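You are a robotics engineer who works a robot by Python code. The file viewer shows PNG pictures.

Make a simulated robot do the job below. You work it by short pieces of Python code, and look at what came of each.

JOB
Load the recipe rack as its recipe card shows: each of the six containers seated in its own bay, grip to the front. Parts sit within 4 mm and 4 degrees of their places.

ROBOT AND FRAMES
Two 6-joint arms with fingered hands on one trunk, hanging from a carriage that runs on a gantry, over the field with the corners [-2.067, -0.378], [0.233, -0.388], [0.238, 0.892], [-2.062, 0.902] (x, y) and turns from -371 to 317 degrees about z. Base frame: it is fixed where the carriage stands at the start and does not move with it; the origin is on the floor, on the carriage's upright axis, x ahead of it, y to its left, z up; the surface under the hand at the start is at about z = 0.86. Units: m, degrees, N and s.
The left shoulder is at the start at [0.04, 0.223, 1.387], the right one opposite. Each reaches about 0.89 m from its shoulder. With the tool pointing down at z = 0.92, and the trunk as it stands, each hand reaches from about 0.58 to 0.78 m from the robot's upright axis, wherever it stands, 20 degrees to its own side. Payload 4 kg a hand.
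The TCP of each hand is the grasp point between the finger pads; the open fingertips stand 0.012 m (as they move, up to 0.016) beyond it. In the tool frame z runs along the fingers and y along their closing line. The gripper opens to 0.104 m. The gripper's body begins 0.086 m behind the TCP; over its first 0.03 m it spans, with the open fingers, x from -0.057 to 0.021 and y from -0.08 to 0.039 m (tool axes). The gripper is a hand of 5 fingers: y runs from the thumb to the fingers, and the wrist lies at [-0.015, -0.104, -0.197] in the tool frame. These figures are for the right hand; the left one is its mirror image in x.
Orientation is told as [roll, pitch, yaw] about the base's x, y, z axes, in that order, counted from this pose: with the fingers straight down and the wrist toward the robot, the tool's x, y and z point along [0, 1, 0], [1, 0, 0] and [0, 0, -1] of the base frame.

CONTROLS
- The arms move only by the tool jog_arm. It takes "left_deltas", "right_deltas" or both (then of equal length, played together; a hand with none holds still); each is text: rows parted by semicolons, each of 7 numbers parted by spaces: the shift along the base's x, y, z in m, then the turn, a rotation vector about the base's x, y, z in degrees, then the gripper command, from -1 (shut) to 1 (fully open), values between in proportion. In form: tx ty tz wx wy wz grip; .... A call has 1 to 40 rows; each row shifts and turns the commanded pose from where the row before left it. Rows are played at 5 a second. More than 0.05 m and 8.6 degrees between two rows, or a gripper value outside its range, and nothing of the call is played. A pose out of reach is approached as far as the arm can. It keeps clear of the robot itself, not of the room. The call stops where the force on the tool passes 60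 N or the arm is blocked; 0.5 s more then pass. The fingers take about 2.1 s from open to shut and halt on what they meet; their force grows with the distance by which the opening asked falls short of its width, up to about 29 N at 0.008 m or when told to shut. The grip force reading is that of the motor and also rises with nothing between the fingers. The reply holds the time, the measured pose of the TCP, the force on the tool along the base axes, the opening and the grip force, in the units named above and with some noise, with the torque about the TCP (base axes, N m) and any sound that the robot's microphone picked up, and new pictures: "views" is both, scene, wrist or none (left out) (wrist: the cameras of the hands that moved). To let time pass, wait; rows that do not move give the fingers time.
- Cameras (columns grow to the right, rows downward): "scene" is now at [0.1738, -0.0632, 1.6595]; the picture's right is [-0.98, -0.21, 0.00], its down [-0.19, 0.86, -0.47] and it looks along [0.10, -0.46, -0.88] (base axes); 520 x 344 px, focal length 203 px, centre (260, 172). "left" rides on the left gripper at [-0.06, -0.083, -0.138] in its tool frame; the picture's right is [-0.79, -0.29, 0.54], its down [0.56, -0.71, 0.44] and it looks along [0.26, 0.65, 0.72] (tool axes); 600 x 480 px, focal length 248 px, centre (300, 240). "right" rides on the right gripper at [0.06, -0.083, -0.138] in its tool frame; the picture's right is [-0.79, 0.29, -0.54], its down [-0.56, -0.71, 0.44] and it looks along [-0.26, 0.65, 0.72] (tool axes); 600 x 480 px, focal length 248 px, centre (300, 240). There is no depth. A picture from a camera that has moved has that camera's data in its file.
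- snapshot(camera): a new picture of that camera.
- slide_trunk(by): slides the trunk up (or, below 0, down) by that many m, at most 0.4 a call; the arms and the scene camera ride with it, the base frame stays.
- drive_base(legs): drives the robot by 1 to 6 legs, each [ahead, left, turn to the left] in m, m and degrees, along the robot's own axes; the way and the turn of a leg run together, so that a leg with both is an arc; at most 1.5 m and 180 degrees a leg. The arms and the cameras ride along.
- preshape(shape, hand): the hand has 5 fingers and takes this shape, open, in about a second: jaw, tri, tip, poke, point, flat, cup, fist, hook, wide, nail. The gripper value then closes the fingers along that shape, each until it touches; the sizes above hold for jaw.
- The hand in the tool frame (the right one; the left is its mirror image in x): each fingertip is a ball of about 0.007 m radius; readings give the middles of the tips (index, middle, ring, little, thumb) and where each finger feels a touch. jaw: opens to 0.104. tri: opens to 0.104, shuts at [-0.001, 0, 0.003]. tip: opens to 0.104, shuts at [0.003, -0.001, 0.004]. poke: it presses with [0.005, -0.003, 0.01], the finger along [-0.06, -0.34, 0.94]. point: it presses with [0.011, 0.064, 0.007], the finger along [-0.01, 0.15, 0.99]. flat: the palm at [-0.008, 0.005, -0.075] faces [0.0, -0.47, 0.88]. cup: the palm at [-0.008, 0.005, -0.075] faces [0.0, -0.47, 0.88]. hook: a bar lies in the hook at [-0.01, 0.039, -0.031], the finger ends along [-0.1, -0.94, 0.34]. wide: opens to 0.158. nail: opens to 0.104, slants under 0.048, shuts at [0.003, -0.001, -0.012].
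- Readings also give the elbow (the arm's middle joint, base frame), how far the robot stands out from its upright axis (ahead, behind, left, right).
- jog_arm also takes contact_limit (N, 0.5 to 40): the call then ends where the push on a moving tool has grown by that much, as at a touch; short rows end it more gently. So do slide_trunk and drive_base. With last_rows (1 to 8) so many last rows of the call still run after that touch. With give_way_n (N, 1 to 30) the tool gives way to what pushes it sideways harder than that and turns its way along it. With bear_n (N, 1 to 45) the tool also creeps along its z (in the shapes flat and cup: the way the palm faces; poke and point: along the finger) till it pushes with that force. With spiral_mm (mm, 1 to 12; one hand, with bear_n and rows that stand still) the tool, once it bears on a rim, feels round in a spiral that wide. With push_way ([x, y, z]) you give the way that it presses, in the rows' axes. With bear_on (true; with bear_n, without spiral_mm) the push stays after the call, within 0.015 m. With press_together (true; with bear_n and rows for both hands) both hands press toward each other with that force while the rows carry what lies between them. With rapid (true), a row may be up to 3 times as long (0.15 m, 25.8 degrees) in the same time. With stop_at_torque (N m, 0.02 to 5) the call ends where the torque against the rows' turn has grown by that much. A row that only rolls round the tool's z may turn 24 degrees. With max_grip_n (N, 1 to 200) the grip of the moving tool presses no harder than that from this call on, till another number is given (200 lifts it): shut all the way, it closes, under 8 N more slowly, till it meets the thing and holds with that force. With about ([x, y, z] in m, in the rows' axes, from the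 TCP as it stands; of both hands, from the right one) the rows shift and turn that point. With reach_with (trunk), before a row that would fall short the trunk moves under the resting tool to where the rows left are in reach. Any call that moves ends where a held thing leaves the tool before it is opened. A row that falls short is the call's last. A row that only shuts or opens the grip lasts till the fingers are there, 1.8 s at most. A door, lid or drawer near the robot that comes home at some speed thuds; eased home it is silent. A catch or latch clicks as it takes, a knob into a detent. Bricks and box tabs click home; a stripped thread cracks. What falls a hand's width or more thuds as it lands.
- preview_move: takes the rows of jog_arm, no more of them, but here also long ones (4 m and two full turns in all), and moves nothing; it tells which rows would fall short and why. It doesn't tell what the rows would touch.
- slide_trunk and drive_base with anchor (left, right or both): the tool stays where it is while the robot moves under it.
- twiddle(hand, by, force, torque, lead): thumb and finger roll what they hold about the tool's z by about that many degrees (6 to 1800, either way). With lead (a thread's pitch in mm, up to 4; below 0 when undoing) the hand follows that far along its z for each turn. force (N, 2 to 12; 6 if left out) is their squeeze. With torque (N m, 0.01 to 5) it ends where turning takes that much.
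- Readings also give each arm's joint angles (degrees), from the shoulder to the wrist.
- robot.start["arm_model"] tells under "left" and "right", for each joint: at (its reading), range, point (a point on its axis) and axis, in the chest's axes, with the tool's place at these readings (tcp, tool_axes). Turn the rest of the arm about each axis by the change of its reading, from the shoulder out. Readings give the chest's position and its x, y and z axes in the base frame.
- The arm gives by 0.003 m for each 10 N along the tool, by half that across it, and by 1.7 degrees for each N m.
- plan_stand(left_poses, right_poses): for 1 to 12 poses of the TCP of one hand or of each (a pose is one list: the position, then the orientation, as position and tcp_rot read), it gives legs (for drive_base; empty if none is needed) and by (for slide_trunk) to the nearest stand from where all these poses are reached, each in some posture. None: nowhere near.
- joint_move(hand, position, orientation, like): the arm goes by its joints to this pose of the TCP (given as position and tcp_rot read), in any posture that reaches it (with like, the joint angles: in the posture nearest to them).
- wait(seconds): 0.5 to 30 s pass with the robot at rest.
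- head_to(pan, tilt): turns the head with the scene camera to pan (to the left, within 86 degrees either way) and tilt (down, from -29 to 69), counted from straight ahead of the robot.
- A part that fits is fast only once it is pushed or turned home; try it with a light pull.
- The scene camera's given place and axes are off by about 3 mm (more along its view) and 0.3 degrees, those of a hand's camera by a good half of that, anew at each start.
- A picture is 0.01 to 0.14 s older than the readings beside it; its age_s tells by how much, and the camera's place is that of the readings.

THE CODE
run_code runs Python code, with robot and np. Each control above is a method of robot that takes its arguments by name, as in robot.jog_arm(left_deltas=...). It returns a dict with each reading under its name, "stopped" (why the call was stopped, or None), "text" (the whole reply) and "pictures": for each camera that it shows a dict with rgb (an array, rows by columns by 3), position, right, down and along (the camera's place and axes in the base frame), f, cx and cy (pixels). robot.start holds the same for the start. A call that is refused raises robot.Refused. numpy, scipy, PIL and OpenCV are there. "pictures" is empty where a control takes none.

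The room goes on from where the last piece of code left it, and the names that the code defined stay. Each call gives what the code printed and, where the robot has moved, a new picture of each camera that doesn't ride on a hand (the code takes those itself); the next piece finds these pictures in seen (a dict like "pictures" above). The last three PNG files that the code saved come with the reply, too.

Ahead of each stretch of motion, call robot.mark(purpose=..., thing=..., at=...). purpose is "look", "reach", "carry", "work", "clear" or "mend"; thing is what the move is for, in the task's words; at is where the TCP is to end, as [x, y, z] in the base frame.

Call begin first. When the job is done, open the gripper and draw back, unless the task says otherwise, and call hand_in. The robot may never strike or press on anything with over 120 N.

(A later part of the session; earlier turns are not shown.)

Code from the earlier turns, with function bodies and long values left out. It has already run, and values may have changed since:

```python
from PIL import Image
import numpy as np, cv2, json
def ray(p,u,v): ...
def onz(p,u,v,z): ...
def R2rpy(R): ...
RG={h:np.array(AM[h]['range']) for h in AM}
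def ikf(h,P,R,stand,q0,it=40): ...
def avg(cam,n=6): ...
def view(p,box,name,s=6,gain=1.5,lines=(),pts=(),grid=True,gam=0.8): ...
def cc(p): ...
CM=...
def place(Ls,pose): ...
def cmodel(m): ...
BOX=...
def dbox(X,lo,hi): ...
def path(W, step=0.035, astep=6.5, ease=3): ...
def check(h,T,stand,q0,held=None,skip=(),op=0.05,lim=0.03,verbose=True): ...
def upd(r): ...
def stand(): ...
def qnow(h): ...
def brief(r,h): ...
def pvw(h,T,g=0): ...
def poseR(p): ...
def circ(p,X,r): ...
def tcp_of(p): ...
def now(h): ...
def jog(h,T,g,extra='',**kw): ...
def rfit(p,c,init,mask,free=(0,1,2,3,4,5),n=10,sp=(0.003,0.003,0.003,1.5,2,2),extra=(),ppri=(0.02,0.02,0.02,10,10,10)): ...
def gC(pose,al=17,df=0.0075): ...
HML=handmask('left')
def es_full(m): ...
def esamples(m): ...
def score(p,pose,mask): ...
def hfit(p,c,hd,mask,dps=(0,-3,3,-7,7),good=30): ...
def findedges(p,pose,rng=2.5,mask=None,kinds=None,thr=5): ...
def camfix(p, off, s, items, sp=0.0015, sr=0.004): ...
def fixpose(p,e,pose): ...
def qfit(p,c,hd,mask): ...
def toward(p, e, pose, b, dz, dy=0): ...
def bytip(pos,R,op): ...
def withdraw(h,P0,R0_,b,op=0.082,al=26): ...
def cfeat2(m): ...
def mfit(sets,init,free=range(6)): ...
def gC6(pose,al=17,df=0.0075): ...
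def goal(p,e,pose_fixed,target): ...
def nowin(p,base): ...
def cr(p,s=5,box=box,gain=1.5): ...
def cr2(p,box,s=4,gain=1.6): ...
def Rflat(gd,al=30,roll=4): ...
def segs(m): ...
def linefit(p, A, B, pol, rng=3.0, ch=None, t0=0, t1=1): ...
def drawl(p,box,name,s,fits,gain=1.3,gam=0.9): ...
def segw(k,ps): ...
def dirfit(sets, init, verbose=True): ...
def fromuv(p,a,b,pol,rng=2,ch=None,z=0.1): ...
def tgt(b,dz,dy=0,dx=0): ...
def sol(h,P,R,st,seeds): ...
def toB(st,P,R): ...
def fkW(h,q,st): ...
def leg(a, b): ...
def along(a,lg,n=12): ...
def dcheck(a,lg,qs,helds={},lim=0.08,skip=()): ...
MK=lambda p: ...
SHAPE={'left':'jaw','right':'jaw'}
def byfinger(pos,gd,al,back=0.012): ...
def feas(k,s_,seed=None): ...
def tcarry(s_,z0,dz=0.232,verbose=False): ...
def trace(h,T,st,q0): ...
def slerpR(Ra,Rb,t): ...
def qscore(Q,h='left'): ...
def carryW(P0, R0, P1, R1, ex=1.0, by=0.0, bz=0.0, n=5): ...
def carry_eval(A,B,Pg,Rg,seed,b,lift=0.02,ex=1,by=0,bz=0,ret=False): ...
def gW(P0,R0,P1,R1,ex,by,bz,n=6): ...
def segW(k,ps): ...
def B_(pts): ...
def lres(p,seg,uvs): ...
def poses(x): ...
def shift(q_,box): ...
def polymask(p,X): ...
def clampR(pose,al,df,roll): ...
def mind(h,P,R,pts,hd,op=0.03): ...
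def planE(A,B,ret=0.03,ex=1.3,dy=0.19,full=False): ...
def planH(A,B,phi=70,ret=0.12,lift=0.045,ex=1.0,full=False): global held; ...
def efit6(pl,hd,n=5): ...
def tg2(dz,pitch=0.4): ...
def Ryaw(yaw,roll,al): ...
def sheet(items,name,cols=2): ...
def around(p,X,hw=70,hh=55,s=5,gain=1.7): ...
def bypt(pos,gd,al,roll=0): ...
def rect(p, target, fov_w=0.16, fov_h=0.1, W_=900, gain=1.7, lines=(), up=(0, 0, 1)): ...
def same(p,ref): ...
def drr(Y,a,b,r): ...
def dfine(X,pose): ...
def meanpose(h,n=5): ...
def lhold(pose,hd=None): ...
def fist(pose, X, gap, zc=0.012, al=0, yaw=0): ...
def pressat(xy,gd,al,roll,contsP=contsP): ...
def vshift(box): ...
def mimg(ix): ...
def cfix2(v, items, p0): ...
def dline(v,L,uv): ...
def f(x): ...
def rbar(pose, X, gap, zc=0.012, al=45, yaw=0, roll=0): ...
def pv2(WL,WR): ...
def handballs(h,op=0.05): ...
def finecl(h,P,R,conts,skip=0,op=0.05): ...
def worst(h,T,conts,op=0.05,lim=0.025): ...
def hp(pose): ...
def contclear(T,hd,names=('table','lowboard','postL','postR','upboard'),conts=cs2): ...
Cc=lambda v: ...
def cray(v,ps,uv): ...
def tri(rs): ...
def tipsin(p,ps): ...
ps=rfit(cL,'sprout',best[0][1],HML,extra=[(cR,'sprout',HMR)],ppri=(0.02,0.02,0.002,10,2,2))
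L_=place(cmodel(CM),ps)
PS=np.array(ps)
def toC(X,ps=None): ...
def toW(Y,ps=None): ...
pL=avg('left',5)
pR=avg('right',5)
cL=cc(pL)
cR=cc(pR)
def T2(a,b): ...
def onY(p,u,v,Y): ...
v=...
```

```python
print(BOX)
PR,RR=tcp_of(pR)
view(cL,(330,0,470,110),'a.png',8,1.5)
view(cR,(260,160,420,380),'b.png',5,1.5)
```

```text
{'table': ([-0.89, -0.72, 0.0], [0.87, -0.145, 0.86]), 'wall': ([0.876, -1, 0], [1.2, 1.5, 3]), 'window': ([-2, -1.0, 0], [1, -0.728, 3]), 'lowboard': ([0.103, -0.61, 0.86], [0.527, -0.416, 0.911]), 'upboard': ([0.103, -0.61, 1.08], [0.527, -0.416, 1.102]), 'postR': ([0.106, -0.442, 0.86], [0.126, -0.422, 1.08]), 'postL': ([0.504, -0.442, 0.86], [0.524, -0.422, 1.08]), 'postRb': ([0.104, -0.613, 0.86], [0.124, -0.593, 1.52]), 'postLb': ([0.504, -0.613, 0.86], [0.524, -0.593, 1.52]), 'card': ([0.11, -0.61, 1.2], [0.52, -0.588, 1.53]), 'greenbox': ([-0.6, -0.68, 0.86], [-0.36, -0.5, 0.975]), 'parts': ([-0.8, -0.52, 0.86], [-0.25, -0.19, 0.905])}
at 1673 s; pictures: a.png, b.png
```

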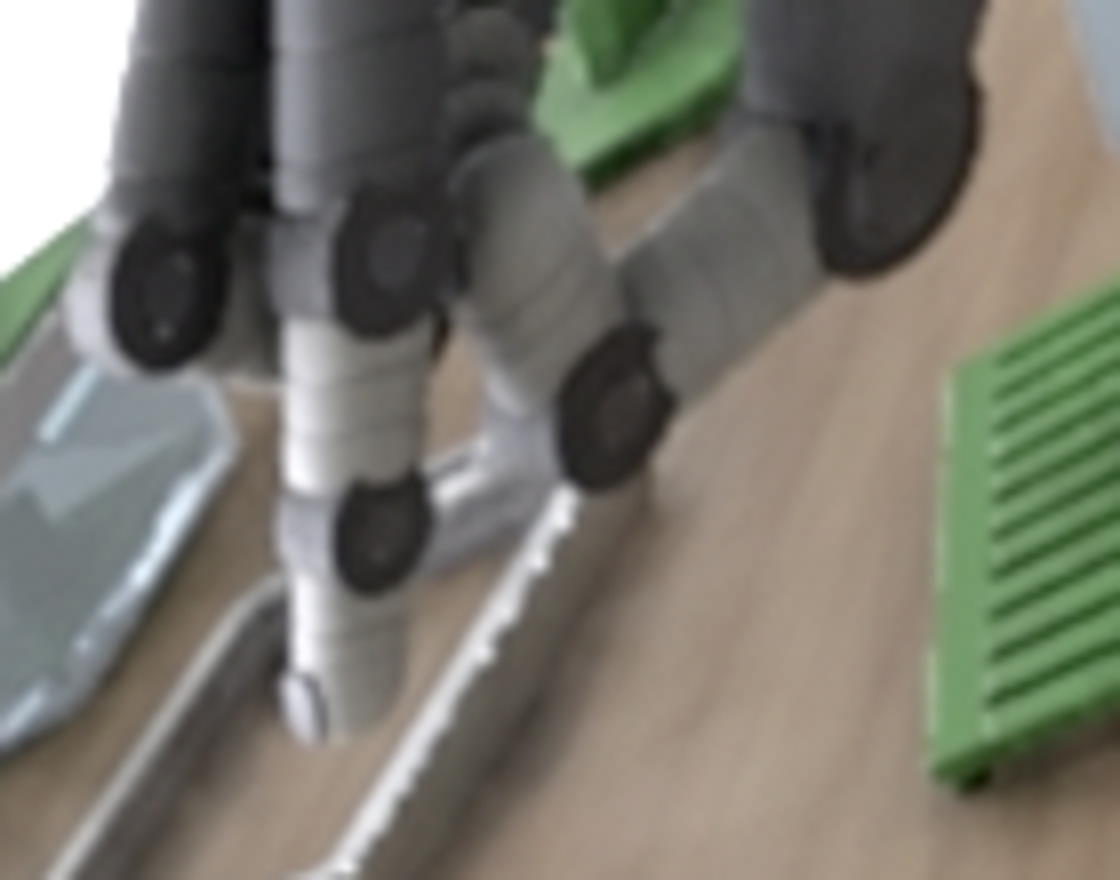

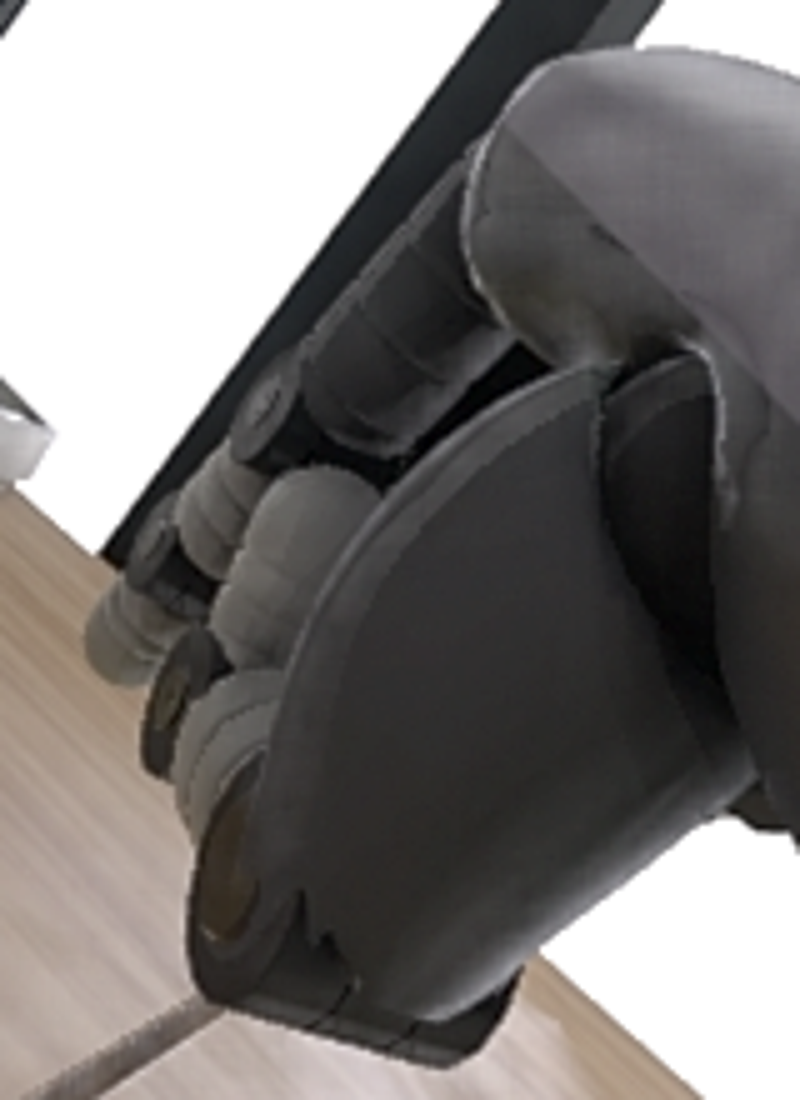

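```python
def Tt(a,b):
    x,e=tri([ray(cL,330+a[0]/8,a[1]/8),ray(cR,260+b[0]/5,160+b[1]/5)]); return ((x-PR)@RR).round(4),round(e,4)
print('tip',Tt((342,690),(125,643)))
print('dip',Tt((385,535),(155,545)))
print('pip',Tt((398,258),(264,408)))
print('thumb ip',Tt((622,410),(168,703)))
print('thumb mcp',Tt((910,160),(228,880)))
def onx(p,u,v,x):
    o,d=ray(p,u,v); o=(o-PR)@RR; d=d@RR; return (o+d*(x-o[0])/d[0]).round(4)
print('mid pip',onx(cL,330+168/8,290/8,-0.001))
print('mcp',onx(cR,260+570/5,160+200/5,0.012), onx(cR,260+560/5,160+60/5,0.009))
print('tip',onx(cL,330+342/8,690/8,0.005),onx(cR,260+125/5,160+643/5,0.005))
```

```text
tip (array([ 0.0061, -0.0003,  0.005 ]), np.float64(0.0013))
dip (array([ 0.0141,  0.0035, -0.0119]), np.float64(0.0006))
pip (array([ 0.0167,  0.0118, -0.0361]), np.float64(0.0006))
thumb ip (array([ 0.0113, -0.0227, -0.0271]), np.float64(0.0011))
thumb mcp (array([ 0.0123, -0.0467, -0.0527]), np.float64(0.0016))
mid pip [-0.001   0.0322 -0.031 ]
mcp [ 0.012   0.0181 -0.0784] [ 0.009   0.0593 -0.0686]
tip [0.005  0.0004 0.0044] [0.005  0.0011 0.0099]
at 1673 s; pictures: none, as the robot has not moved
```

```python
_hb5=handballs
TIP=np.array([0.0055,0.0,0.004])
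def _poke():
    B=[]
    def seg(a,b,n=3):
        a=np.array(a); b=np.array(b)
        for s in np.linspace(0,1,n,endpoint=False): B.append(tuple(a+(b-a)*s))
    seg((*TIP,0.007),(0.007,0.0035,-0.012,0.008),2); seg((0.007,0.0035,-0.012,0.008),(0.008,0.012,-0.036,0.009),3); seg((0.008,0.012,-0.036,0.009),(0.009,0.022,-0.078,0.014),4); B.append((0.009,0.022,-0.078,0.014))
    for x,y,z in ((-0.01,0.032,-0.031),(-0.028,0.030,-0.036),(-0.046,0.024,-0.044)):
        seg((x,0.026,-0.078,0.014),(x,y,z,0.0095),4); seg((x,y,z,0.0095),(x,y-0.026,z+0.005,0.008),2); B.append((x,y-0.026,z+0.005,0.008))
        B.extend([(x*0.9-0.002,-0.005,-0.095,0.017),(x*0.7-0.004,-0.04,-0.117,0.022),(x*0.9,0.014,-0.094,0.014)])
    seg((0.0061,-0.003,-0.0415,0.009),(0.003,-0.0227,-0.027,0.01),2); seg((0.003,-0.0227,-0.027,0.01),(0.002,-0.047,-0.053,0.012),2); seg((0.002,-0.047,-0.053,0.012),(0.002,-0.035,-0.09,0.02),2); B.append((0.002,-0.035,-0.09,0.02))
    B.extend([(-0.015,-0.07,-0.152,0.04),(-0.015,-0.104,-0.197,0.058),(0.06,-0.083,-0.138,0.022)])
    return np.array(B)
POKE=_poke()
def handballs(h,op=0.05):
    if SHAPE[h]!='poke': return _hb5(h,op)
    B=POKE.copy()
    if h=='left': B[:,0]*=-1
    return B
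PLn,RLn=tcp_of(pL)
def leftballs(P,R,op=0.03):
    B=handballs('left',op); return B[:,:3]@R.T+P,B[:,3]
def pk(pt,R,ps=None): return toW(pt,ps)-R@TIP
def pclear(pt,R,ps=None,PL=None):
    ps=PS if ps is None else ps
    P=pk(pt,R,ps); X=POKE[:,:3]@R.T+P; r=POKE[:,3]; d=dfine(X,ps)
    rim=dbox(toC(X,ps),[-0.0812,-0.0517,0.059],[0.0812,0.0517,0.0743])-r
    XL,rL=leftballs(*(PL or (PLn,RLn)))
    return dict(body=(d['body']-r)[3:].min(),rim=rim.min(),handle=(d['handle']-r).min(),table=(X[2:,2]-r[2:]-0.86).min(),left=(np.linalg.norm(X[:,None]-XL[None],axis=2)-r[:,None]-rL[None]).min(),parts=(dbox(X,*BOX['parts'])-r).min())
st=stand(); q0=qnow('right'); print(st,q0)
tg=dict(F2=(0.0706,0.049,0.008),B1=(-0.066,0.049,0.008),F1=(0.078,0.040,0.008),B2=(-0.078,0.042,0.008))
for n,pt in tg.items():
    res=[]
    for az in range(110,185,5):
        for al in (25,30,35,38,41):
            for ro in (-10,0,10,20,30):
                R=Rflat(az,al,ro); c=pclear(pt,R); m=min(c['body'],c['rim'],c['handle'],c['table']+0.002,c['left']-0.01,c['parts'])
                if m>0.002:
                    q,e,_,mg=ikf('right',pk(pt,R),R,st,q0); res.append((round(m,4),az,al,ro,round(e,4),q.round().tolist(),round(qscore(q[None],'right'))))
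    res.sort(reverse=True); print(n,len(res))
    for r_ in [x for x in res if x[4]<0.001 and x[6]>0][:6]: print('  ',r_)
```

```text
[-0.0595, 0.2717, -95.49736976375303, 1.4827] [24.0, 4.7, 0.0, 50.0, 97.9, -47.9, -104.2]
F2 32
   (np.float64(0.0094), 110, 35, 20, np.float64(0.0001), [30.0, -9.0, 0.0, 23.0, 120.0, -27.0, -118.0], 3)
   (np.float64(0.0066), 115, 30, 20, np.float64(0.0), [30.0, -11.0, 0.0, 31.0, 88.0, -27.0, -90.0], 1)
   (np.float64(0.0045), 110, 38, 10, np.float64(0.0001), [26.0, -10.0, 0.0, 28.0, 126.0, -25.0, -134.0], 2)
   (np.float64(0.0023), 115, 35, 10, np.float64(0.0001), [25.0, -11.0, 0.0, 36.0, 98.0, -24.0, -109.0], 1)
B1 26
F1 14
   (np.float64(0.0022), 110, 25, 30, np.float64(0.0001), [34.0, -11.0, 0.0, 24.0, 89.0, -26.0, -80.0], 1)
B2 24
at 1673 s; pictures: none, as the robot has not moved
```

```python
Pg,Rg,opg=gC(PS,17,0.0075); print(Pg,R2rpy(Rg),opg)
good={}
for n,pt in tg.items():
    res=[]
    for az in range(100,185,5):
        for al in (25,30,35,38,41):
            for ro in (-10,0,10,20,30):
                R=Rflat(az,al,ro); c=pclear(pt,R); c2=pclear(pt,R,PL=(Pg,Rg)); m=min(c['body'],c['rim'],c['handle'],c['table']+0.002,c['left']-0.01,c['parts'])
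                if m>0.003: res.append((round(float(m),4),az,al,ro,round(float(c2['left']),3)))
    res.sort(reverse=True); good[n]=res; print(n,len(res),res[:14])
```

```text
[-0.0117 -0.3043  0.9185] [   0.      -17.     -110.8482] 0.06213545865318845
F2 48 [(0.0094, 110, 35, 20, 0.043), (0.0092, 115, 35, 20, 0.044), (0.009, 115, 38, 20, 0.045), (0.009, 110, 38, 20, 0.044), (0.009, 105, 38, 20, 0.044), (0.009, 105, 35, 20, 0.043), (0.009, 100, 38, 20, 0.043), (0.009, 100, 25, 30, 0.041), (0.0085, 105, 25, 30, 0.046), (0.0085, 100, 35, 20, 0.042), (0.008, 110, 25, 30, 0.046), (0.0076, 115, 30, 30, 0.047), (0.0076, 110, 30, 30, 0.047), (0.0076, 105, 30, 30, 0.047)]
B1 30 [(0.0087, 110, 25, 30, 0.105), (0.0087, 105, 25, 30, 0.094), (0.0086, 100, 25, 30, 0.083), (0.0081, 115, 25, 30, 0.116), (0.0062, 120, 30, 20, 0.111), (0.006, 125, 30, 20, 0.122), (0.006, 120, 25, 30, 0.127), (0.006, 115, 30, 20, 0.099), (0.006, 100, 35, 20, 0.062), (0.0058, 110, 30, 20, 0.087), (0.0056, 105, 30, 20, 0.075), (0.0056, 100, 38, 20, 0.061), (0.0055, 130, 30, 20, 0.133), (0.0053, 100, 30, 20, 0.063)]
F1 22 [(0.0058, 115, 35, 30, 0.039), (0.0058, 110, 35, 30, 0.039), (0.0058, 105, 35, 30, 0.039), (0.0058, 100, 35, 30, 0.039), (0.0054, 100, 30, 30, 0.036), (0.0052, 105, 30, 30, 0.038), (0.0051, 100, 41, 20, 0.036), (0.0049, 110, 30, 30, 0.038), (0.0048, 105, 41, 20, 0.036), (0.0047, 115, 41, 20, 0.037), (0.0047, 110, 41, 20, 0.037), (0.0045, 115, 38, 30, 0.04), (0.0045, 110, 38, 30, 0.04), (0.0045, 105, 38, 30, 0.04)]
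B2 24 [(0.0093, 180, 25, 30, 0.158), (0.0093, 175, 25, 30, 0.158), (0.0093, 170, 25, 30, 0.158), (0.0093, 165, 25, 30, 0.158), (0.0093, 160, 25, 30, 0.158), (0.0081, 155, 25, 30, 0.158), (0.0062, 150, 25, 30, 0.158), (0.0058, 125, 25, 30, 0.137), (0.0057, 120, 25, 30, 0.126), (0.0054, 115, 25, 30, 0.115), (0.0053, 100, 25, 30, 0.08), (0.0052, 110, 25, 30, 0.103), (0.0052, 105, 25, 30, 0.092), (0.0051, 180, 30, 20, 0.158)]
at 1673 s; pictures: none, as the robot has not moved
```

```python
Rp=Rflat(115,31,25)
for n,pt in tg.items(): print(n,{k:round(float(v),4) for k,v in pclear(pt,Rp).items()})
qL=qnow('left'); res=[]
pts_=list(tg.values())+[(0.0706,0.075,0.012),(-0.07,0.075,0.012),(-0.1,0.045,0.01),(0.097,0.04,0.01)]
for dx in (0,0.04,0.08,0.12,0.16):
  for dy in (0,-0.04):
    for dh in (-10,0,10,20):
      for z in (1.4,1.44,1.4827):
        s_=[st[0]+dx,st[1]+dy,st[2]+dh,z]; sc=99; ok=True
        for P,R in ((PLn,RLn),(Pg,Rg)):
            q,e,_,mg=ikf('left',P,R,s_,qL); sc=min(sc,qscore(q[None],'left')); ok&=e<1e-3
        if not ok or sc<3: continue
        q=q0; Qs=[]
        for pt in pts_:
            q,e,_,mg=ikf('right',pk(pt,Rp),Rp,s_,q); Qs.append(q); ok&=e<1e-3
            if not ok: break
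        if ok: res.append((round(min(sc,qscore(np.array(Qs),'right')),1),round(sc,1),dx,dy,dh,z,Qs[0].round().tolist(),Qs[1].round().tolist()))
res.sort(reverse=True)
for r_ in res[:25]: print(r_)
```

```text
F2 {'body': 0.0086, 'rim': 0.0104, 'handle': 0.0318, 'table': 0.0104, 'left': 0.0563, 'parts': 0.0159}
B1 {'body': 0.0079, 'rim': 0.0104, 'handle': 0.1131, 'table': 0.0104, 'left': 0.1171, 'parts': 0.0039}
F1 {'body': 0.0018, 'rim': 0.0016, 'handle': 0.0232, 'table': 0.0104, 'left': 0.0471, 'parts': 0.0228}
B2 {'body': 0.0074, 'rim': 0.0036, 'handle': 0.1091, 'table': 0.0104, 'left': 0.1136, 'parts': 0.0039}
at 1673 s; pictures: none, as the robot has not moved
```

```python
print(RG)
def both(s_,verbose=False,Rp=Rp):
    out=[]
    for P,R in ((PLn,RLn),(Pg,Rg)):
        q,e,_,mg=ikf('left',P,R,s_,qL); out.append((round(e,4),q.round().tolist(),round(qscore(q[None],'left'))))
    q=q0
    for pt in pts_[:2]+pts_[6:]:
        q,e,_,mg=ikf('right',pk(pt,Rp),Rp,s_,q); out.append((round(e,4),q.round().tolist(),round(qscore(q[None],'right'))))
    return out
for dx,dy,dh,z in [(0,0,0,1.4827),(0,0,0,1.4),(0.04,-0.04,0,1.44),(0,-0.08,0,1.48),(0.08,-0.08,0,1.48),(0,-0.12,0,1.48),(0.05,-0.12,0,1.48)]:
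    print(dx,dy,dh,z)
    for o in both([st[0]+dx,st[1]+dy,st[2]+dh,z]): print('    ',o)
```

```text
{'left': array([[ -66.,  170.],
       [ -23.,  147.],
       [   0.,    0.],
       [   2.,  144.],
       [-164.,  164.],
       [-115.,  115.],
       [-172.,  172.]]), 'right': array([[ -66.,  170.],
       [ -23.,  147.],
       [   0.,    0.],
       [   2.,  144.],
       [-164.,  164.],
       [-115.,  115.],
       [-172.,  172.]])}
0 0 0 1.4827
     (np.float64(0.0), [18.0, -5.0, 0.0, 70.0, 33.0, -53.0, -53.0], 7)
     (np.float64(0.0001), [8.0, -16.0, 0.0, 75.0, 2.0, -31.0, -22.0], -4)
     (np.float64(0.0043), [34.0, -9.0, 0.0, 22.0, 100.0, -30.0, -97.0], 3)
     (np.float64(0.1246), [47.0, -4.0, 0.0, 16.0, 108.0, -20.0, -97.0], 1)
     (np.float64(0.1498), [50.0, -4.0, 0.0, 15.0, 108.0, -18.0, -96.0], 0)
     (np.float64(0.0), [40.0, -9.0, 0.0, 4.0, 119.0, -34.0, -117.0], -11)
0 0 0 1.4
     (np.float64(0.0), [17.0, -7.0, 0.0, 86.0, 27.0, -66.0, -45.0], 5)
     (np.float64(0.0), [7.0, -20.0, 0.0, 91.0, -2.0, -46.0, -22.0], -8)
     (np.float64(0.0001), [16.0, -16.0, 0.0, 66.0, 50.0, -35.0, -47.0], -4)
     (np.float64(0.0495), [49.0, -7.0, 0.0, 17.0, 86.0, -25.0, -76.0], 2)
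     (np.float64(0.0766), [53.0, -6.0, 0.0, 15.0, 86.0, -22.0, -74.0], 0)
     (np.float64(0.0), [63.0, -9.0, 0.0, -34.0, 136.0, -45.0, -136.0], -49)
0.04 -0.04 0 1.44
     (np.float64(0.0), [11.0, -13.0, 0.0, 86.0, 22.0, -60.0, -48.0], -1)
     (np.float64(0.0), [1.0, -26.0, 0.0, 88.0, -6.0, -37.0, -24.0], -14)
     (np.float64(0.0), [11.0, -10.0, 0.0, 67.0, 61.0, -36.0, -55.0], 2)
     (np.float64(0.0464), [44.0, -2.0, 0.0, 19.0, 96.0, -31.0, -85.0], 4)
     (np.float64(0.0746), [48.0, -1.0, 0.0, 17.0, 97.0, -28.0, -85.0], 2)
     (np.float64(0.0), [57.0, -4.0, 0.0, -33.0, 135.0, -51.0, -137.0], -48)
0 -0.08 0 1.48
     (np.float64(0.0), [4.0, -8.0, 0.0, 89.0, 29.0, -57.0, -52.0], 4)
     (np.float64(0.0), [-6.0, -20.0, 0.0, 91.0, 2.0, -34.0, -29.0], -8)
     (np.float64(0.0), [8.0, -13.0, 0.0, 63.0, 68.0, -32.0, -67.0], -1)
     (np.float64(0.0513), [40.0, -4.0, 0.0, 17.0, 106.0, -29.0, -98.0], 2)
     (np.float64(0.0795), [43.0, -3.0, 0.0, 16.0, 107.0, -26.0, -98.0], 1)
     (np.float64(0.0), [49.0, -7.0, 0.0, -28.0, 139.0, -51.0, -143.0], -43)
0.08 -0.08 0 1.48
     (np.float64(0.0), [6.0, -19.0, 0.0, 83.0, 18.0, -54.0, -52.0], -7)
     (np.float64(0.0), [-4.0, -30.0, 0.0, 82.0, -11.0, -27.0, -24.0], -18)
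     (np.float64(0.0), [8.0, -4.0, 0.0, 66.0, 75.0, -36.0, -65.0], 8)
     (np.float64(0.0485), [41.0, 2.0, 0.0, 16.0, 106.0, -37.0, -96.0], 1)
     (np.float64(0.0787), [44.0, 3.0, 0.0, 16.0, 108.0, -34.0, -96.0], 1)
     (np.float64(0.0001), [51.0, 0.0, 0.0, -30.0, 132.0, -55.0, -137.0], -45)
0 -0.12 0 1.48
     (np.float64(0.0), [-3.0, -9.0, 0.0, 96.0, 28.0, -58.0, -53.0], 3)
     (np.float64(0.0), [-12.0, -23.0, 0.0, 97.0, 4.0, -34.0, -33.0], -11)
     (np.float64(0.0), [0.0, -14.0, 0.0, 72.0, 65.0, -34.0, -65.0], -2)
     (np.float64(0.0037), [35.0, -5.0, 0.0, 22.0, 99.0, -33.0, -93.0], 7)
     (np.float64(0.0359), [28.0, -6.0, 0.0, 41.0, 80.0, -27.0, -71.0], 6)
     (np.float64(0.0), [-4.0, -17.0, 0.0, 76.0, 63.0, -34.0, -66.0], -5)
0.05 -0.12 0 1.48
     (np.float64(0.0), [-2.0, -17.0, 0.0, 93.0, 21.0, -57.0, -54.0], -5)
     (np.float64(0.0), [-11.0, -30.0, 0.0, 92.0, -3.0, -30.0, -33.0], -18)
     (np.float64(0.0), [-0.0, -8.0, 0.0, 74.0, 70.0, -36.0, -63.0], 4)
     (np.float64(0.0039), [36.0, -0.0, 0.0, 20.0, 101.0, -37.0, -94.0], 5)
     (np.float64(0.0417), [40.0, 1.0, 0.0, 17.0, 105.0, -36.0, -96.0], 2)
     (np.float64(0.0), [51.0, -2.0, 0.0, -38.0, 138.0, -60.0, -146.0], -53)
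at 1673 s; pictures: none, as the robot has not moved
```

```python
oris=[(az,al,ro) for az in (115,120,125,130,135,140) for al in (25,30,34) for ro in (20,25,30)]
cl={}
for o in oris:
    R=Rflat(*o); cl[o]={n:(lambda c:min(c['body'],c['rim'],c['handle'],c['table'],c['left']-0.01))(pclear(pt,R)) for n,pt in tg.items()}
for o in oris:
    if min(cl[o]['F2'],cl[o]['B1'])>0.003: print(o,{k:round(float(v),4) for k,v in cl[o].items()})
res=[]
for dx in (-0.03,0,0.03):
  for dy in (-0.08,-0.12,-0.15):
    for dh in (-8,0,8):
      for z in (1.4,1.44,1.4827):
        s_=[st[0]+dx,st[1]+dy,st[2]+dh,z]
        q,e,_,mg=ikf('left',PLn,RLn,s_,qL); sc=qscore(q[None],'left')
        if e>1e-3 or sc<-1: continue
        for o in [(120,30,25),(125,30,25),(130,30,25),(135,30,25)]:
            R=Rflat(*o); Qs=[]; ok=True
            for pt in pts_:
                q,e,_,mg=ikf('right',pk(pt,R),R,s_,[20,-3,0,55,75,-40,-70]); Qs.append(q); ok&=e<1e-3
                if not ok: break
            if ok: res.append((round(float(min(sc,qscore(np.array(Qs),'right'))),1),round(float(sc),1),dx,dy,dh,z,o,Qs[0].round().tolist(),Qs[6].round().tolist()))
res.sort(reverse=True)
for r_ in res[:8]: print(r_)
for o0 in (120,125,130):
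    for r_ in [x for x in res if x[6][0]==o0][:3]: print(r_)
```

```text
(115, 25, 20) {'F2': 0.0036, 'B1': 0.0036, 'F1': -0.0053, 'B2': -0.0031}
(115, 25, 25) {'F2': 0.0064, 'B1': 0.0067, 'F1': -0.002, 'B2': 0.0011}
(115, 25, 30) {'F2': 0.0073, 'B1': 0.0073, 'F1': 0.0003, 'B2': 0.0054}
(115, 30, 20) {'F2': 0.0066, 'B1': 0.006, 'F1': -0.0022, 'B2': -0.0003}
(115, 30, 25) {'F2': 0.0082, 'B1': 0.0078, 'F1': 0.001, 'B2': 0.003}
(115, 30, 30) {'F2': 0.0056, 'B1': 0.0056, 'F1': 0.0034, 'B2': 0.0056}
(115, 34, 20) {'F2': 0.0088, 'B1': 0.0068, 'F1': 0.0003, 'B2': 0.0022}
(115, 34, 25) {'F2': 0.0087, 'B1': 0.0085, 'F1': 0.0034, 'B2': 0.0053}
(115, 34, 30) {'F2': 0.0042, 'B1': 0.0042, 'F1': 0.0042, 'B2': 0.0042}
(120, 25, 25) {'F2': 0.0041, 'B1': 0.0059, 'F1': -0.0049, 'B2': 0.0013}
(120, 25, 30) {'F2': 0.0061, 'B1': 0.0073, 'F1': -0.0029, 'B2': 0.0057}
(120, 30, 20) {'F2': 0.0052, 'B1': 0.0062, 'F1': -0.0038, 'B2': -0.0005}
(120, 30, 25) {'F2': 0.0074, 'B1': 0.0078, 'F1': -0.0016, 'B2': 0.0029}
(120, 30, 30) {'F2': 0.0056, 'B1': 0.0056, 'F1': 0.0005, 'B2': 0.0056}
(120, 34, 20) {'F2': 0.0071, 'B1': 0.0071, 'F1': -0.0012, 'B2': 0.0022}
(120, 34, 25) {'F2': 0.0087, 'B1': 0.0087, 'F1': 0.001, 'B2': 0.0051}
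(120, 34, 30) {'F2': 0.0042, 'B1': 0.0042, 'F1': 0.0031, 'B2': 0.0042}
(125, 30, 25) {'F2': 0.0045, 'B1': 0.0079, 'F1': -0.0045, 'B2': 0.003}
(125, 30, 30) {'F2': 0.0056, 'B1': 0.0056, 'F1': -0.0026, 'B2': 0.0056}
(125, 34, 20) {'F2': 0.0053, 'B1': 0.0073, 'F1': -0.0037, 'B2': 0.002}
(125, 34, 25) {'F2': 0.0073, 'B1': 0.0087, 'F1': -0.0017, 'B2': 0.005}
(125, 34, 30) {'F2': 0.0042, 'B1': 0.0042, 'F1': 0.0002, 'B2': 0.0042}
(130, 30, 30) {'F2': 0.0032, 'B1': 0.0056, 'F1': -0.0058, 'B2': 0.0056}
(130, 34, 25) {'F2': 0.0045, 'B1': 0.0087, 'F1': -0.0045, 'B2': 0.0049}
(130, 34, 30) {'F2': 0.0042, 'B1': 0.0042, 'F1': -0.0029, 'B2': 0.0042}
(-2.7, -0.4, -0.03, -0.15, 8, 1.4827, (120, 30, 25), [-6.0, -12.0, 0.0, 80.0, 65.0, -34.0, -62.0], [27.0, -1.0, 0.0, 37.0, 90.0, -34.0, -79.0])
(-5.2, -0.3, 0, -0.15, 0, 1.44, (125, 30, 25), [-4.0, -14.0, 0.0, 85.0, 56.0, -49.0, -57.0], [32.0, -5.0, 0.0, 38.0, 77.0, -44.0, -71.0])
(-5.5, -0.3, 0, -0.12, 0, 1.4, (130, 30, 25), [2.0, -14.0, 0.0, 86.0, 52.0, -56.0, -51.0], [43.0, -4.0, 0.0, 27.0, 77.0, -48.0, -73.0])
(-7.0, -0.3, 0, -0.15, 0, 1.44, (120, 30, 25), [-6.0, -16.0, 0.0, 87.0, 54.0, -44.0, -55.0], [26.0, -6.0, 0.0, 47.0, 72.0, -39.0, -64.0])
(-7.5, -0.3, 0, -0.12, 0, 1.4, (125, 30, 25), [-1.0, -16.0, 0.0, 89.0, 49.0, -52.0, -49.0], [34.0, -6.0, 0.0, 43.0, 69.0, -45.0, -62.0])
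(-9.0, 4.6, -0.03, -0.15, 0, 1.4, (135, 30, 25), [-1.0, -18.0, 0.0, 88.0, 50.0, -61.0, -55.0], [34.0, -7.0, 0.0, 42.0, 68.0, -53.0, -65.0])
(-9.2, 5.7, -0.03, -0.15, 0, 1.44, (125, 30, 25), [-4.0, -18.0, 0.0, 83.0, 53.0, -48.0, -58.0], [32.0, -7.0, 0.0, 37.0, 75.0, -41.0, -71.0])
(-9.6, -0.1, 0.03, -0.15, -8, 1.4, (125, 30, 25), [-2.0, -19.0, 0.0, 89.0, 49.0, -59.0, -54.0], [35.0, -9.0, 0.0, 40.0, 67.0, -49.0, -65.0])
(-2.7, -0.4, -0.03, -0.15, 8, 1.4827, (120, 30, 25), [-6.0, -12.0, 0.0, 80.0, 65.0, -34.0, -62.0], [27.0, -1.0, 0.0, 37.0, 90.0, -34.0, -79.0])
(-7.0, -0.3, 0, -0.15, 0, 1.44, (120, 30, 25), [-6.0, -16.0, 0.0, 87.0, 54.0, -44.0, -55.0], [26.0, -6.0, 0.0, 47.0, 72.0, -39.0, -64.0])
(-9.6, -0.3, 0, -0.12, 0, 1.4, (120, 30, 25), [-3.0, -18.0, 0.0, 90.0, 46.0, -48.0, -48.0], [29.0, -7.0, 0.0, 50.0, 64.0, -41.0, -55.0])
(-5.2, -0.3, 0, -0.15, 0, 1.44, (125, 30, 25), [-4.0, -14.0, 0.0, 85.0, 56.0, -49.0, -57.0], [32.0, -5.0, 0.0, 38.0, 77.0, -44.0, -71.0])
(-7.5, -0.3, 0, -0.12, 0, 1.4, (125, 30, 25), [-1.0, -16.0, 0.0, 89.0, 49.0, -52.0, -49.0], [34.0, -6.0, 0.0, 43.0, 69.0, -45.0, -62.0])
(-9.2, 5.7, -0.03, -0.15, 0, 1.44, (125, 30, 25), [-4.0, -18.0, 0.0, 83.0, 53.0, -48.0, -58.0], [32.0, -7.0, 0.0, 37.0, 75.0, -41.0, -71.0])
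(-5.5, -0.3, 0, -0.12, 0, 1.4, (130, 30, 25), [2.0, -14.0, 0.0, 86.0, 52.0, -56.0, -51.0], [43.0, -4.0, 0.0, 27.0, 77.0, -48.0, -73.0])
(-9.7, 5.9, -0.03, -0.12, 0, 1.4, (130, 30, 25), [1.0, -18.0, 0.0, 85.0, 49.0, -55.0, -52.0], [42.0, -7.0, 0.0, 27.0, 76.0, -46.0, -72.0])
(-10.8, 4.6, -0.03, -0.15, 0, 1.4, (130, 30, 25), [-4.0, -19.0, 0.0, 90.0, 48.0, -57.0, -53.0], [29.0, -8.0, 0.0, 51.0, 64.0, -50.0, -59.0])
at 1673 s; pictures: none, as the robot has not moved
```

```python
RF=Rflat(122,34,25); RB=Rflat(130,34,25)
def P6(P,R): return [float(x) for x in list(P)+list(R2rpy(R))]
rp=[P6(pk((0.0706,0.072,0.008),RF),RF),P6(pk(tg['F2'],RF),RF),P6(pk(tg['B1'],RB),RB),P6(pk((-0.098,0.043,0.008),RB),RB),P6(pk((0.093,0.04,0.008),RF),RF)]
r=robot.plan_stand(left_poses=[P6(PLn,RLn)]*len(rp),right_poses=rp); print(r['text'])
res=[]
for dx in (-0.09,-0.06,-0.03,0):
  for dy in (-0.10,-0.13,-0.16,-0.19):
    for dh in (0,8,16,24):
      for z in (1.44,1.4827,1.52):
        s_=[st[0]+dx,st[1]+dy,st[2]+dh,z]
        q,e,_,mg=ikf('left',PLn,RLn,s_,qL); sc=qscore(q[None],'left')
        if e>1e-3 or sc<0: continue
        Qs=[]; ok=True
        for pt,R in [((0.0706,0.072,0.008),RF),(tg['F2'],RF),((0.093,0.04,0.008),RF),(tg['B1'],RB),((-0.098,0.043,0.008),RB)]:
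            q_,e,_,mg=ikf('right',pk(pt,R),R,s_,[20,-3,0,55,75,-40,-70]); Qs.append(q_); ok&=e<1e-3
            if not ok: break
        if ok: res.append((round(float(min(sc,qscore(np.array(Qs),'right'))),1),round(float(sc),1),dx,dy,dh,z,q.round().tolist(),Qs[0].round().tolist(),Qs[-1].round().tolist()))
res.sort(reverse=True)
for r_ in res[:10]: print(r_)
```

```text
legs: [[0.15, 0.075, 0.0]]
by: -0.3
(-2.8, 1.9, -0.09, -0.16, 16, 1.4827, [1.0, -10.0, 0.0, 93.0, 34.0, -69.0, -66.0], [-12.0, -10.0, 0.0, 83.0, 79.0, -27.0, -72.0], [25.0, 2.0, 0.0, 37.0, 100.0, -38.0, -88.0])
(-3.9, 2.0, -0.09, -0.19, 16, 1.4827, [-4.0, -10.0, 0.0, 98.0, 34.0, -69.0, -66.0], [-16.0, -11.0, 0.0, 86.0, 80.0, -28.0, -74.0], [16.0, 1.0, 0.0, 52.0, 92.0, -36.0, -78.0])
(-4.4, 0.6, -0.09, -0.1, 16, 1.44, [10.0, -11.0, 0.0, 88.0, 31.0, -72.0, -61.0], [-6.0, -11.0, 0.0, 86.0, 62.0, -29.0, -54.0], [38.0, 3.0, 0.0, 22.0, 101.0, -39.0, -89.0])
(-4.6, 4.0, -0.06, -0.19, 8, 1.4827, [-10.0, -8.0, 0.0, 103.0, 33.0, -64.0, -60.0], [-13.0, -12.0, 0.0, 84.0, 76.0, -35.0, -73.0], [24.0, -2.0, 0.0, 39.0, 93.0, -42.0, -86.0])
(-5.9, 0.4, -0.09, -0.13, 16, 1.44, [5.0, -12.0, 0.0, 95.0, 31.0, -74.0, -61.0], [-11.0, -13.0, 0.0, 90.0, 62.0, -29.0, -55.0], [23.0, 1.0, 0.0, 50.0, 85.0, -37.0, -69.0])
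(-6.9, 3.5, -0.06, -0.13, 8, 1.44, [-0.0, -8.0, 0.0, 101.0, 30.0, -70.0, -55.0], [-8.0, -14.0, 0.0, 87.0, 62.0, -36.0, -59.0], [36.0, -1.0, 0.0, 28.0, 92.0, -42.0, -84.0])
(-7.3, 0.3, -0.09, -0.16, 16, 1.44, [0.0, -12.0, 0.0, 101.0, 31.0, -75.0, -62.0], [-15.0, -14.0, 0.0, 94.0, 63.0, -30.0, -58.0], [16.0, 0.0, 0.0, 61.0, 79.0, -37.0, -63.0])
(-7.9, 9.6, -0.09, -0.19, 8, 1.4827, [-10.0, -2.0, 0.0, 104.0, 38.0, -64.0, -59.0], [-13.0, -15.0, 0.0, 82.0, 74.0, -34.0, -75.0], [26.0, -4.0, 0.0, 36.0, 93.0, -40.0, -88.0])
(-8.0, 3.0, -0.06, -0.16, 8, 1.44, [-5.0, -9.0, 0.0, 106.0, 30.0, -70.0, -55.0], [-13.0, -15.0, 0.0, 91.0, 62.0, -37.0, -60.0], [23.0, -3.0, 0.0, 50.0, 80.0, -42.0, -70.0])
(-8.7, 5.4, -0.03, -0.16, 0, 1.44, [-10.0, -7.0, 0.0, 111.0, 29.0, -65.0, -49.0], [-9.0, -16.0, 0.0, 88.0, 62.0, -44.0, -63.0], [35.0, -5.0, 0.0, 28.0, 86.0, -46.0, -84.0])
at 1678 s; pictures: scene
```

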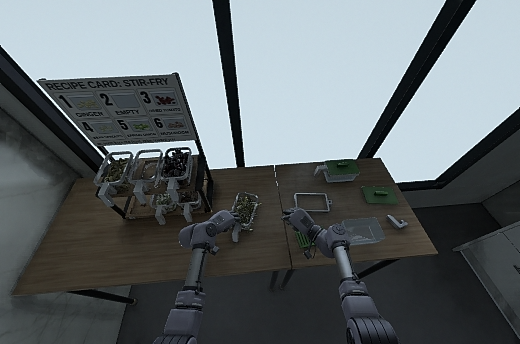

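```python
res=[]
for RFo,RBo in [((125,34,25),(135,34,25))]:
 RF=Rflat(*RFo); RB=Rflat(*RBo)
 for dx in (-0.06,-0.03,0,0.03,0.06):
  for dy in (-0.10,-0.13,-0.16,-0.19):
    for dh in (-16,-8,0,8,16):
      for z in (1.44,1.4827,1.52):
        s_=[st[0]+dx,st[1]+dy,st[2]+dh,z]
        q,e,_,mg=ikf('left',PLn,RLn,s_,qL); sc=qscore(q[None],'left')
        if e>1e-3 or sc<0: continue
        Qs=[]; ok=True
        for pt,R in [((0.0706,0.072,0.008),RF),(tg['F2'],RF),(tg['B1'],RB),((-0.098,0.043,0.008),RB)]:
            q_,e,_,mg=ikf('right',pk(pt,R),R,s_,[20,-3,0,55,75,-40,-70]); Qs.append(q_); ok&=e<1e-3
            if not ok: break
        if ok: res.append((round(float(min(sc,qscore(np.array(Qs),'right'))),1),round(float(sc),1),dx,dy,dh,z,q.round().tolist(),Qs[1].round().tolist(),Qs[-1].round().tolist()))
res.sort(reverse=True)
for r_ in res[:10]: print(r_)
```

```text
(-4.0, 3.0, -0.06, -0.16, 8, 1.44, [-5.0, -9.0, 0.0, 106.0, 30.0, -70.0, -55.0], [-10.0, -16.0, 0.0, 88.0, 61.0, -39.0, -61.0], [28.0, -2.0, 0.0, 42.0, 83.0, -47.0, -75.0])
(-5.0, 2.5, -0.06, -0.19, 8, 1.44, [-10.0, -10.0, 0.0, 111.0, 30.0, -71.0, -56.0], [-14.0, -17.0, 0.0, 92.0, 62.0, -40.0, -63.0], [19.0, -2.0, 0.0, 56.0, 78.0, -47.0, -68.0])
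(-5.7, 4.2, -0.03, -0.19, 0, 1.44, [-15.0, -8.0, 0.0, 115.0, 29.0, -65.0, -50.0], [-11.0, -18.0, 0.0, 89.0, 60.0, -47.0, -65.0], [28.0, -5.0, 0.0, 42.0, 79.0, -51.0, -76.0])
(-9.6, 11.1, -0.06, -0.19, 0, 1.44, [-16.0, -1.0, 0.0, 116.0, 34.0, -64.0, -48.0], [-11.0, -22.0, 0.0, 87.0, 58.0, -46.0, -67.0], [28.0, -8.0, 0.0, 41.0, 77.0, -49.0, -77.0])
at 1678 s; pictures: none, as the robot has not moved
```

```python
res=[]
for az in (110,115,120,125,130):
  for al in (30,34,37):
    for ro in (15,20,25):
        R=Rflat(az,al,ro); c=pclear(tg['F2'],R); m=min(c['body'],c['rim'],c['table'])
        if m<0.003: continue
        for z in (1.4827,1.46,1.44):
            s_=st[:3]+[z]; Qs=[]; ok=True
            for pt in [(0.0706,0.072,0.008),tg['F2']]:
                q_,e,_,mg=ikf('right',pk(pt,R),R,s_,[24,-5,0,45,90,-35,-90]); Qs.append(q_); ok&=e<1e-3
            if ok: res.append((round(float(qscore(np.array(Qs),'right')),1),round(float(m),4),az,al,ro,z,Qs[1].round().tolist()))
res.sort(reverse=True)
for r_ in res[:25]: print(r_)
```

```text
(4.8, 0.0045, 130, 34, 25, 1.44, [38.0, -7.0, 0.0, 22.0, 89.0, -44.0, -89.0])
(4.7, 0.007, 120, 37, 25, 1.46, [34.0, -7.0, 0.0, 22.0, 106.0, -36.0, -102.0])
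(4.0, 0.0049, 130, 37, 20, 1.44, [31.0, -8.0, 0.0, 34.0, 87.0, -42.0, -89.0])
(3.6, 0.007, 125, 37, 25, 1.44, [28.0, -8.0, 0.0, 38.0, 87.0, -39.0, -83.0])
(3.5, 0.0053, 125, 34, 20, 1.46, [33.0, -9.0, 0.0, 29.0, 89.0, -37.0, -92.0])
(3.2, 0.0034, 125, 37, 15, 1.46, [29.0, -9.0, 0.0, 34.0, 92.0, -36.0, -99.0])
(3.1, 0.0087, 120, 34, 25, 1.46, [30.0, -9.0, 0.0, 33.0, 91.0, -34.0, -87.0])
(2.8, 0.0076, 120, 37, 20, 1.46, [27.0, -9.0, 0.0, 36.0, 94.0, -33.0, -95.0])
(2.8, 0.0072, 110, 37, 15, 1.4827, [29.0, -9.0, 0.0, 24.0, 125.0, -27.0, -129.0])
(2.7, 0.0073, 125, 34, 25, 1.44, [28.0, -9.0, 0.0, 41.0, 79.0, -39.0, -76.0])
(2.6, 0.007, 115, 37, 25, 1.46, [25.0, -9.0, 0.0, 38.0, 98.0, -30.0, -92.0])
(2.4, 0.0066, 125, 37, 20, 1.44, [25.0, -10.0, 0.0, 44.0, 82.0, -37.0, -83.0])
(2.0, 0.0089, 110, 34, 20, 1.4827, [27.0, -10.0, 0.0, 31.0, 108.0, -24.0, -106.0])
(2.0, 0.007, 120, 37, 25, 1.44, [23.0, -10.0, 0.0, 46.0, 84.0, -34.0, -79.0])
(1.8, 0.0074, 120, 30, 25, 1.46, [29.0, -10.0, 0.0, 36.0, 78.0, -34.0, -75.0])
(1.8, 0.0045, 125, 30, 25, 1.44, [28.0, -10.0, 0.0, 42.0, 70.0, -40.0, -68.0])
(1.7, 0.0053, 115, 34, 15, 1.4827, [28.0, -10.0, 0.0, 32.0, 100.0, -26.0, -105.0])
(1.6, 0.0071, 120, 34, 20, 1.46, [26.0, -10.0, 0.0, 40.0, 83.0, -32.0, -84.0])
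(1.5, 0.0086, 110, 30, 25, 1.4827, [29.0, -10.0, 0.0, 31.0, 94.0, -24.0, -89.0])
(1.5, 0.005, 120, 37, 15, 1.46, [24.0, -10.0, 0.0, 42.0, 89.0, -30.0, -94.0])
(1.4, 0.0087, 115, 34, 25, 1.46, [24.0, -11.0, 0.0, 42.0, 86.0, -29.0, -81.0])
(1.4, 0.0053, 125, 34, 20, 1.44, [25.0, -11.0, 0.0, 46.0, 74.0, -38.0, -76.0])
(1.3, 0.0076, 115, 37, 20, 1.46, [23.0, -11.0, 0.0, 43.0, 92.0, -27.0, -92.0])
(1.3, 0.0066, 115, 30, 20, 1.4827, [30.0, -11.0, 0.0, 31.0, 88.0, -27.0, -90.0])
(1.3, 0.0034, 125, 37, 15, 1.44, [23.0, -11.0, 0.0, 48.0, 78.0, -36.0, -84.0])
at 1678 s; pictures: none, as the robot has not moved
```

```python
RF=Rflat(125,35,24)
pre=(0.0706,0.070,0.0085)
robot.mark(purpose='mend',thing='bean sprouts container: sprouts sticking out of its wall',at=[float(x) for x in pk(pre,RF)])
r=upd(robot.slide_trunk(by=-0.04,anchor='both')); brief(r,'left'); brief(r,'right'); print(r['chest position'])
P0,R0=now('right')
W=[(P0,R0),(pk((0.07,0.12,0.04),RF),slerpR(R0,RF,0.8)),(pk(pre,RF),RF)]
T=path(W,step=0.025,astep=5)
st=stand(); Q=check('right',T,st,qnow('right'),skip=('sprout',))
print(worst('right',T,{'s':PS}))
pvw('right',T,-1)
```

```text
stopped None | t 1679.6 {'position': [0.0069, -0.3188, 0.9193], 'tcp_rot': [0.2, -12.5, -137.1], 'contact_force': [1.4, 0.8, 7.2], 'wrist_torque': [-0.43, -0.03, 0.1], 'opening': 0.0204, 'grip_force': 26.1, 'shape': 'jaw', 'fingertips': [[-0.0087, 0.0379, 0.0041], [0.0098, 0.0289, 0.0028], [0.0278, 0.0296, -0.0007], [0.0506, 0.0342, -0.0119], [-0.0001, 0.0171, -0.0035]], 'touch': [[-0.011, 0.0347, 0.0037], [0.0081, 0.0251, 0.0022], None, [0.049, 0.0382, -0.0068], [-0.0003, 0.02, -0.0019]], 'joint angles': [16.9, -6.0, 0.0, 78.3, 29.3, -58.7, -48.9]}
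stopped None | t 1679.6 {'position': [-0.2196, -0.3345, 0.9419], 'tcp_rot': [0.0, -44.9, -50.2], 'contact_force': [0.2, 0.0, 0.0], 'wrist_torque': [0.0, 0.04, -0.04], 'opening': 0.0002, 'grip_force': 0.0, 'shape': 'poke', 'fingertips': [[0.0051, -0.0001, 0.003], [-0.0102, -0.0033, -0.0467], [-0.026, -0.0061, -0.0556], [-0.0422, -0.0096, -0.062], [0.0061, -0.0029, -0.0415]], 'joint angles': [19.0, 4.1, 0.0, 65.1, 88.2, -46.7, -90.3]}
[-0.0589, 0.2725, 1.4453]
n 10 margin 16 err 0.0001 qmin [ 15.  -7.   0.  43.  74. -47. -90.] qmax [ 26.   4.   0.  71.  88. -40. -68.] maxstep 7.0 
    {('hand', 'parts'): (0.007, 9), ('wrist', 'parts'): (-0.006, 10), ('hand', 'table'): (0.001, 10), ('fore', 'parts'): (-0.003, 10)}
{'parts': (-0.0063, 48, 10), 'table': (0.0015, 0, 10), 'sbody': (0.0218, 0, 10)}
  PV: every row is in reach
at 1681 s; pictures: scene
```

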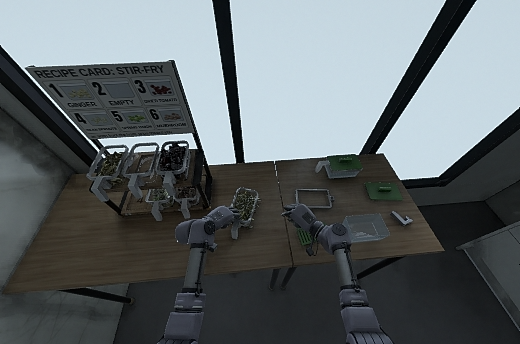

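```python
pL2=avg('left',3); cL2=cc(pL2)
view(cL2,(310,0,550,150),'a.png',5,1.5)
for z in (0.86,0.868):
    print(z,[onz(cL,u/2,v/2,z).round(3) for u,v in [(893,192),(895,92),(1035,18),(1068,118)]])
print([onz(cL,u/2,v/2,0.888).round(3) for u,v in [(947,52),(968,42),(975,85),(955,92)]])
print([onz(cL,u/2,v/2,0.868).round(3) for u,v in [(957,117),(977,108)]])
print('ring',[onz(cL,u/2,v/2,0.875).round(3) for u,v in [(655,250),(745,218),(810,118)]])
P1,R1=T[-1]; print('wrist',P1+R1@np.array([-0.015,-0.104,-0.197]))
for pt,R in [(tg['B1'],Rflat(135,34,25)),((-0.07,0.075,0.008),Rflat(135,34,25)),((-0.098,0.043,0.008),Rflat(135,34,25))]:
    print(pk(pt,R)+R@np.array([-0.015,-0.104,-0.197]))
```

```text
0.86 [array([-0.294, -0.297,  0.86 ]), array([-0.441, -0.319,  0.86 ]), array([-0.445, -0.238,  0.86 ]), array([-0.301, -0.218,  0.86 ])]
0.868 [array([-0.279, -0.292,  0.868]), array([-0.419, -0.314,  0.868]), array([-0.423, -0.237,  0.868]), array([-0.285, -0.218,  0.868])]
[array([-0.384, -0.274,  0.888]), array([-0.382, -0.264,  0.888]), array([-0.319, -0.254,  0.888]), array([-0.322, -0.264,  0.888])]
[array([-0.337, -0.267,  0.868]), array([-0.337, -0.258,  0.868])]
ring [array([-0.322, -0.49 ,  0.875]), array([-0.309, -0.396,  0.875]), array([-0.434, -0.377,  0.875])]
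wrist [-0.2546 -0.1822  0.9561]
[-0.3042 -0.3514  0.9577]
[-0.33   -0.3459  0.9577]
[-0.31   -0.3834  0.9577]
at 1687 s; pictures: a.png
```

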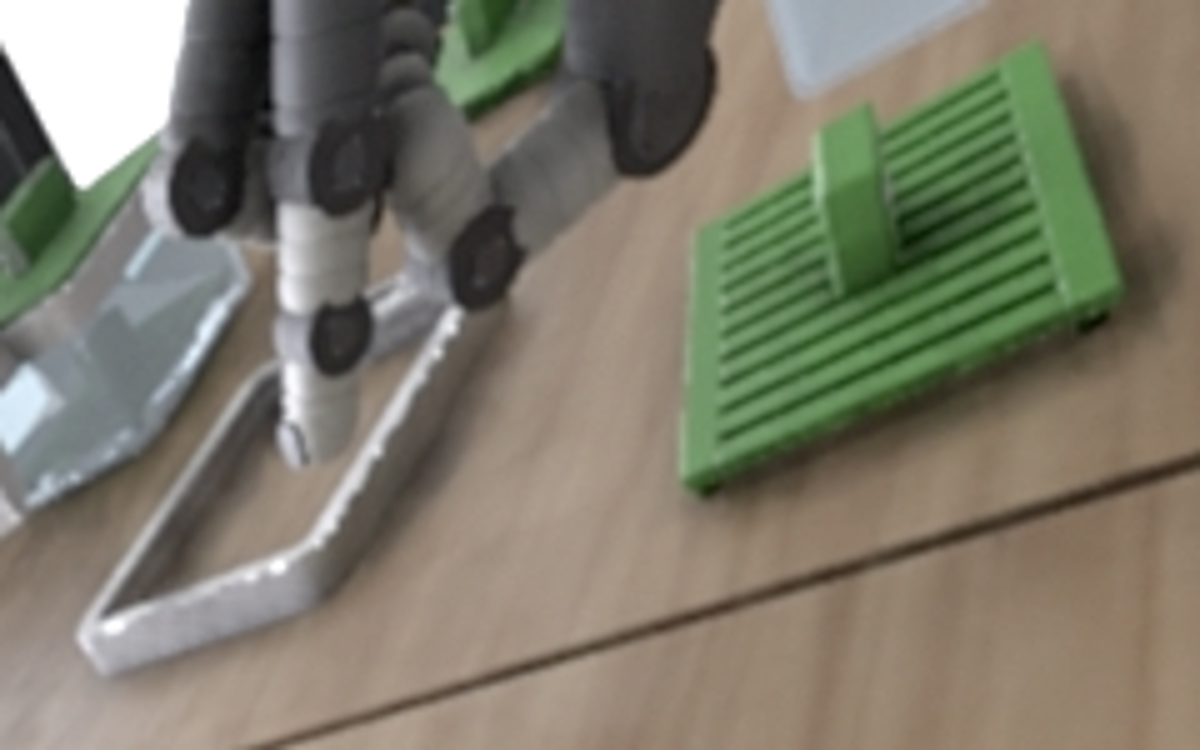

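```python
BOX['parts']=([-0.8,-0.52,0.86],[-0.265,-0.19,0.879]); BOX['knob']=([-0.39,-0.28,0.86],[-0.31,-0.245,0.895]); BOX['tub']=([-0.8,-0.36,0.86],[-0.46,-0.17,0.93])
Q=check('right',T,st,qnow('right'),skip=('sprout',))
r=jog('right',T,-1)
pL=avg('left',2); pR=avg('right',2); cL=cc(pL); cR=cc(pR)
ps=rfit(cL,'sprout',PS,HML,n=4,ppri=(0.005,0.005,0.001,3,1,1))
P,R=tcp_of(pR); tip=P+R@TIP; print(toC(tip),toC(tip,np.array(ps)))
view(cL,(320,150,440,290),'a.png',7,1.6,[(circ(cL,tip,0.007),(0,255,0))])
view(cR,(150,150,400,400),'b.png',4,1.6,[(circ(cR,tip,0.007),(0,255,0))])
```

```text
n 10 margin 16 err 0.0001 qmin [ 15.  -7.   0.  43.  74. -47. -90.] qmax [ 26.   4.   0.  71.  88. -40. -68.] maxstep 7.0 
    {('hand', 'table'): (0.001, 10), ('wrist', 'parts'): (0.02, 10), ('fore', 'parts'): (0.023, 10)}
stopped None | t 1693.9 {'position': [-0.0949, -0.3125, 0.8679], 'tcp_rot': [28.6, -31.8, -70.7], 'contact_force': [-0.2, 0.0, 0.1], 'wrist_torque': [0.0, 0.03, 0.01], 'opening': 0.0002, 'grip_force': 0.1, 'shape': 'poke', 'fingertips': [[0.0051, -0.0001, 0.003], [-0.0102, -0.0033, -0.0467], [-0.026, -0.0061, -0.0556], [-0.0422, -0.0096, -0.062], [0.0061, -0.0029, -0.0415]], 'joint angles': [25.6, -7.4, 0.0, 43.8, 81.3, -40.5, -77.2], "joints allow a turn about the tool's z of": [10.0, -10.0]}
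["right joints allow a turn about the tool's z of: [10.0, -10.0]"]
  at [-0.0959 -0.3127  0.8685] [ 28.4448 -31.7577 -70.5478] off [-0.0002  0.0002 -0.0007] [-0.1713  0.0125  0.307 ]
  fit sprout [-0.0497 -0.4023  0.8595 69.3772  0.0894  0.2603] score 44
[0.0708 0.0702 0.0078] [0.0715 0.0694 0.0081]
at 1697 s; pictures: scene, a.png, b.png
```

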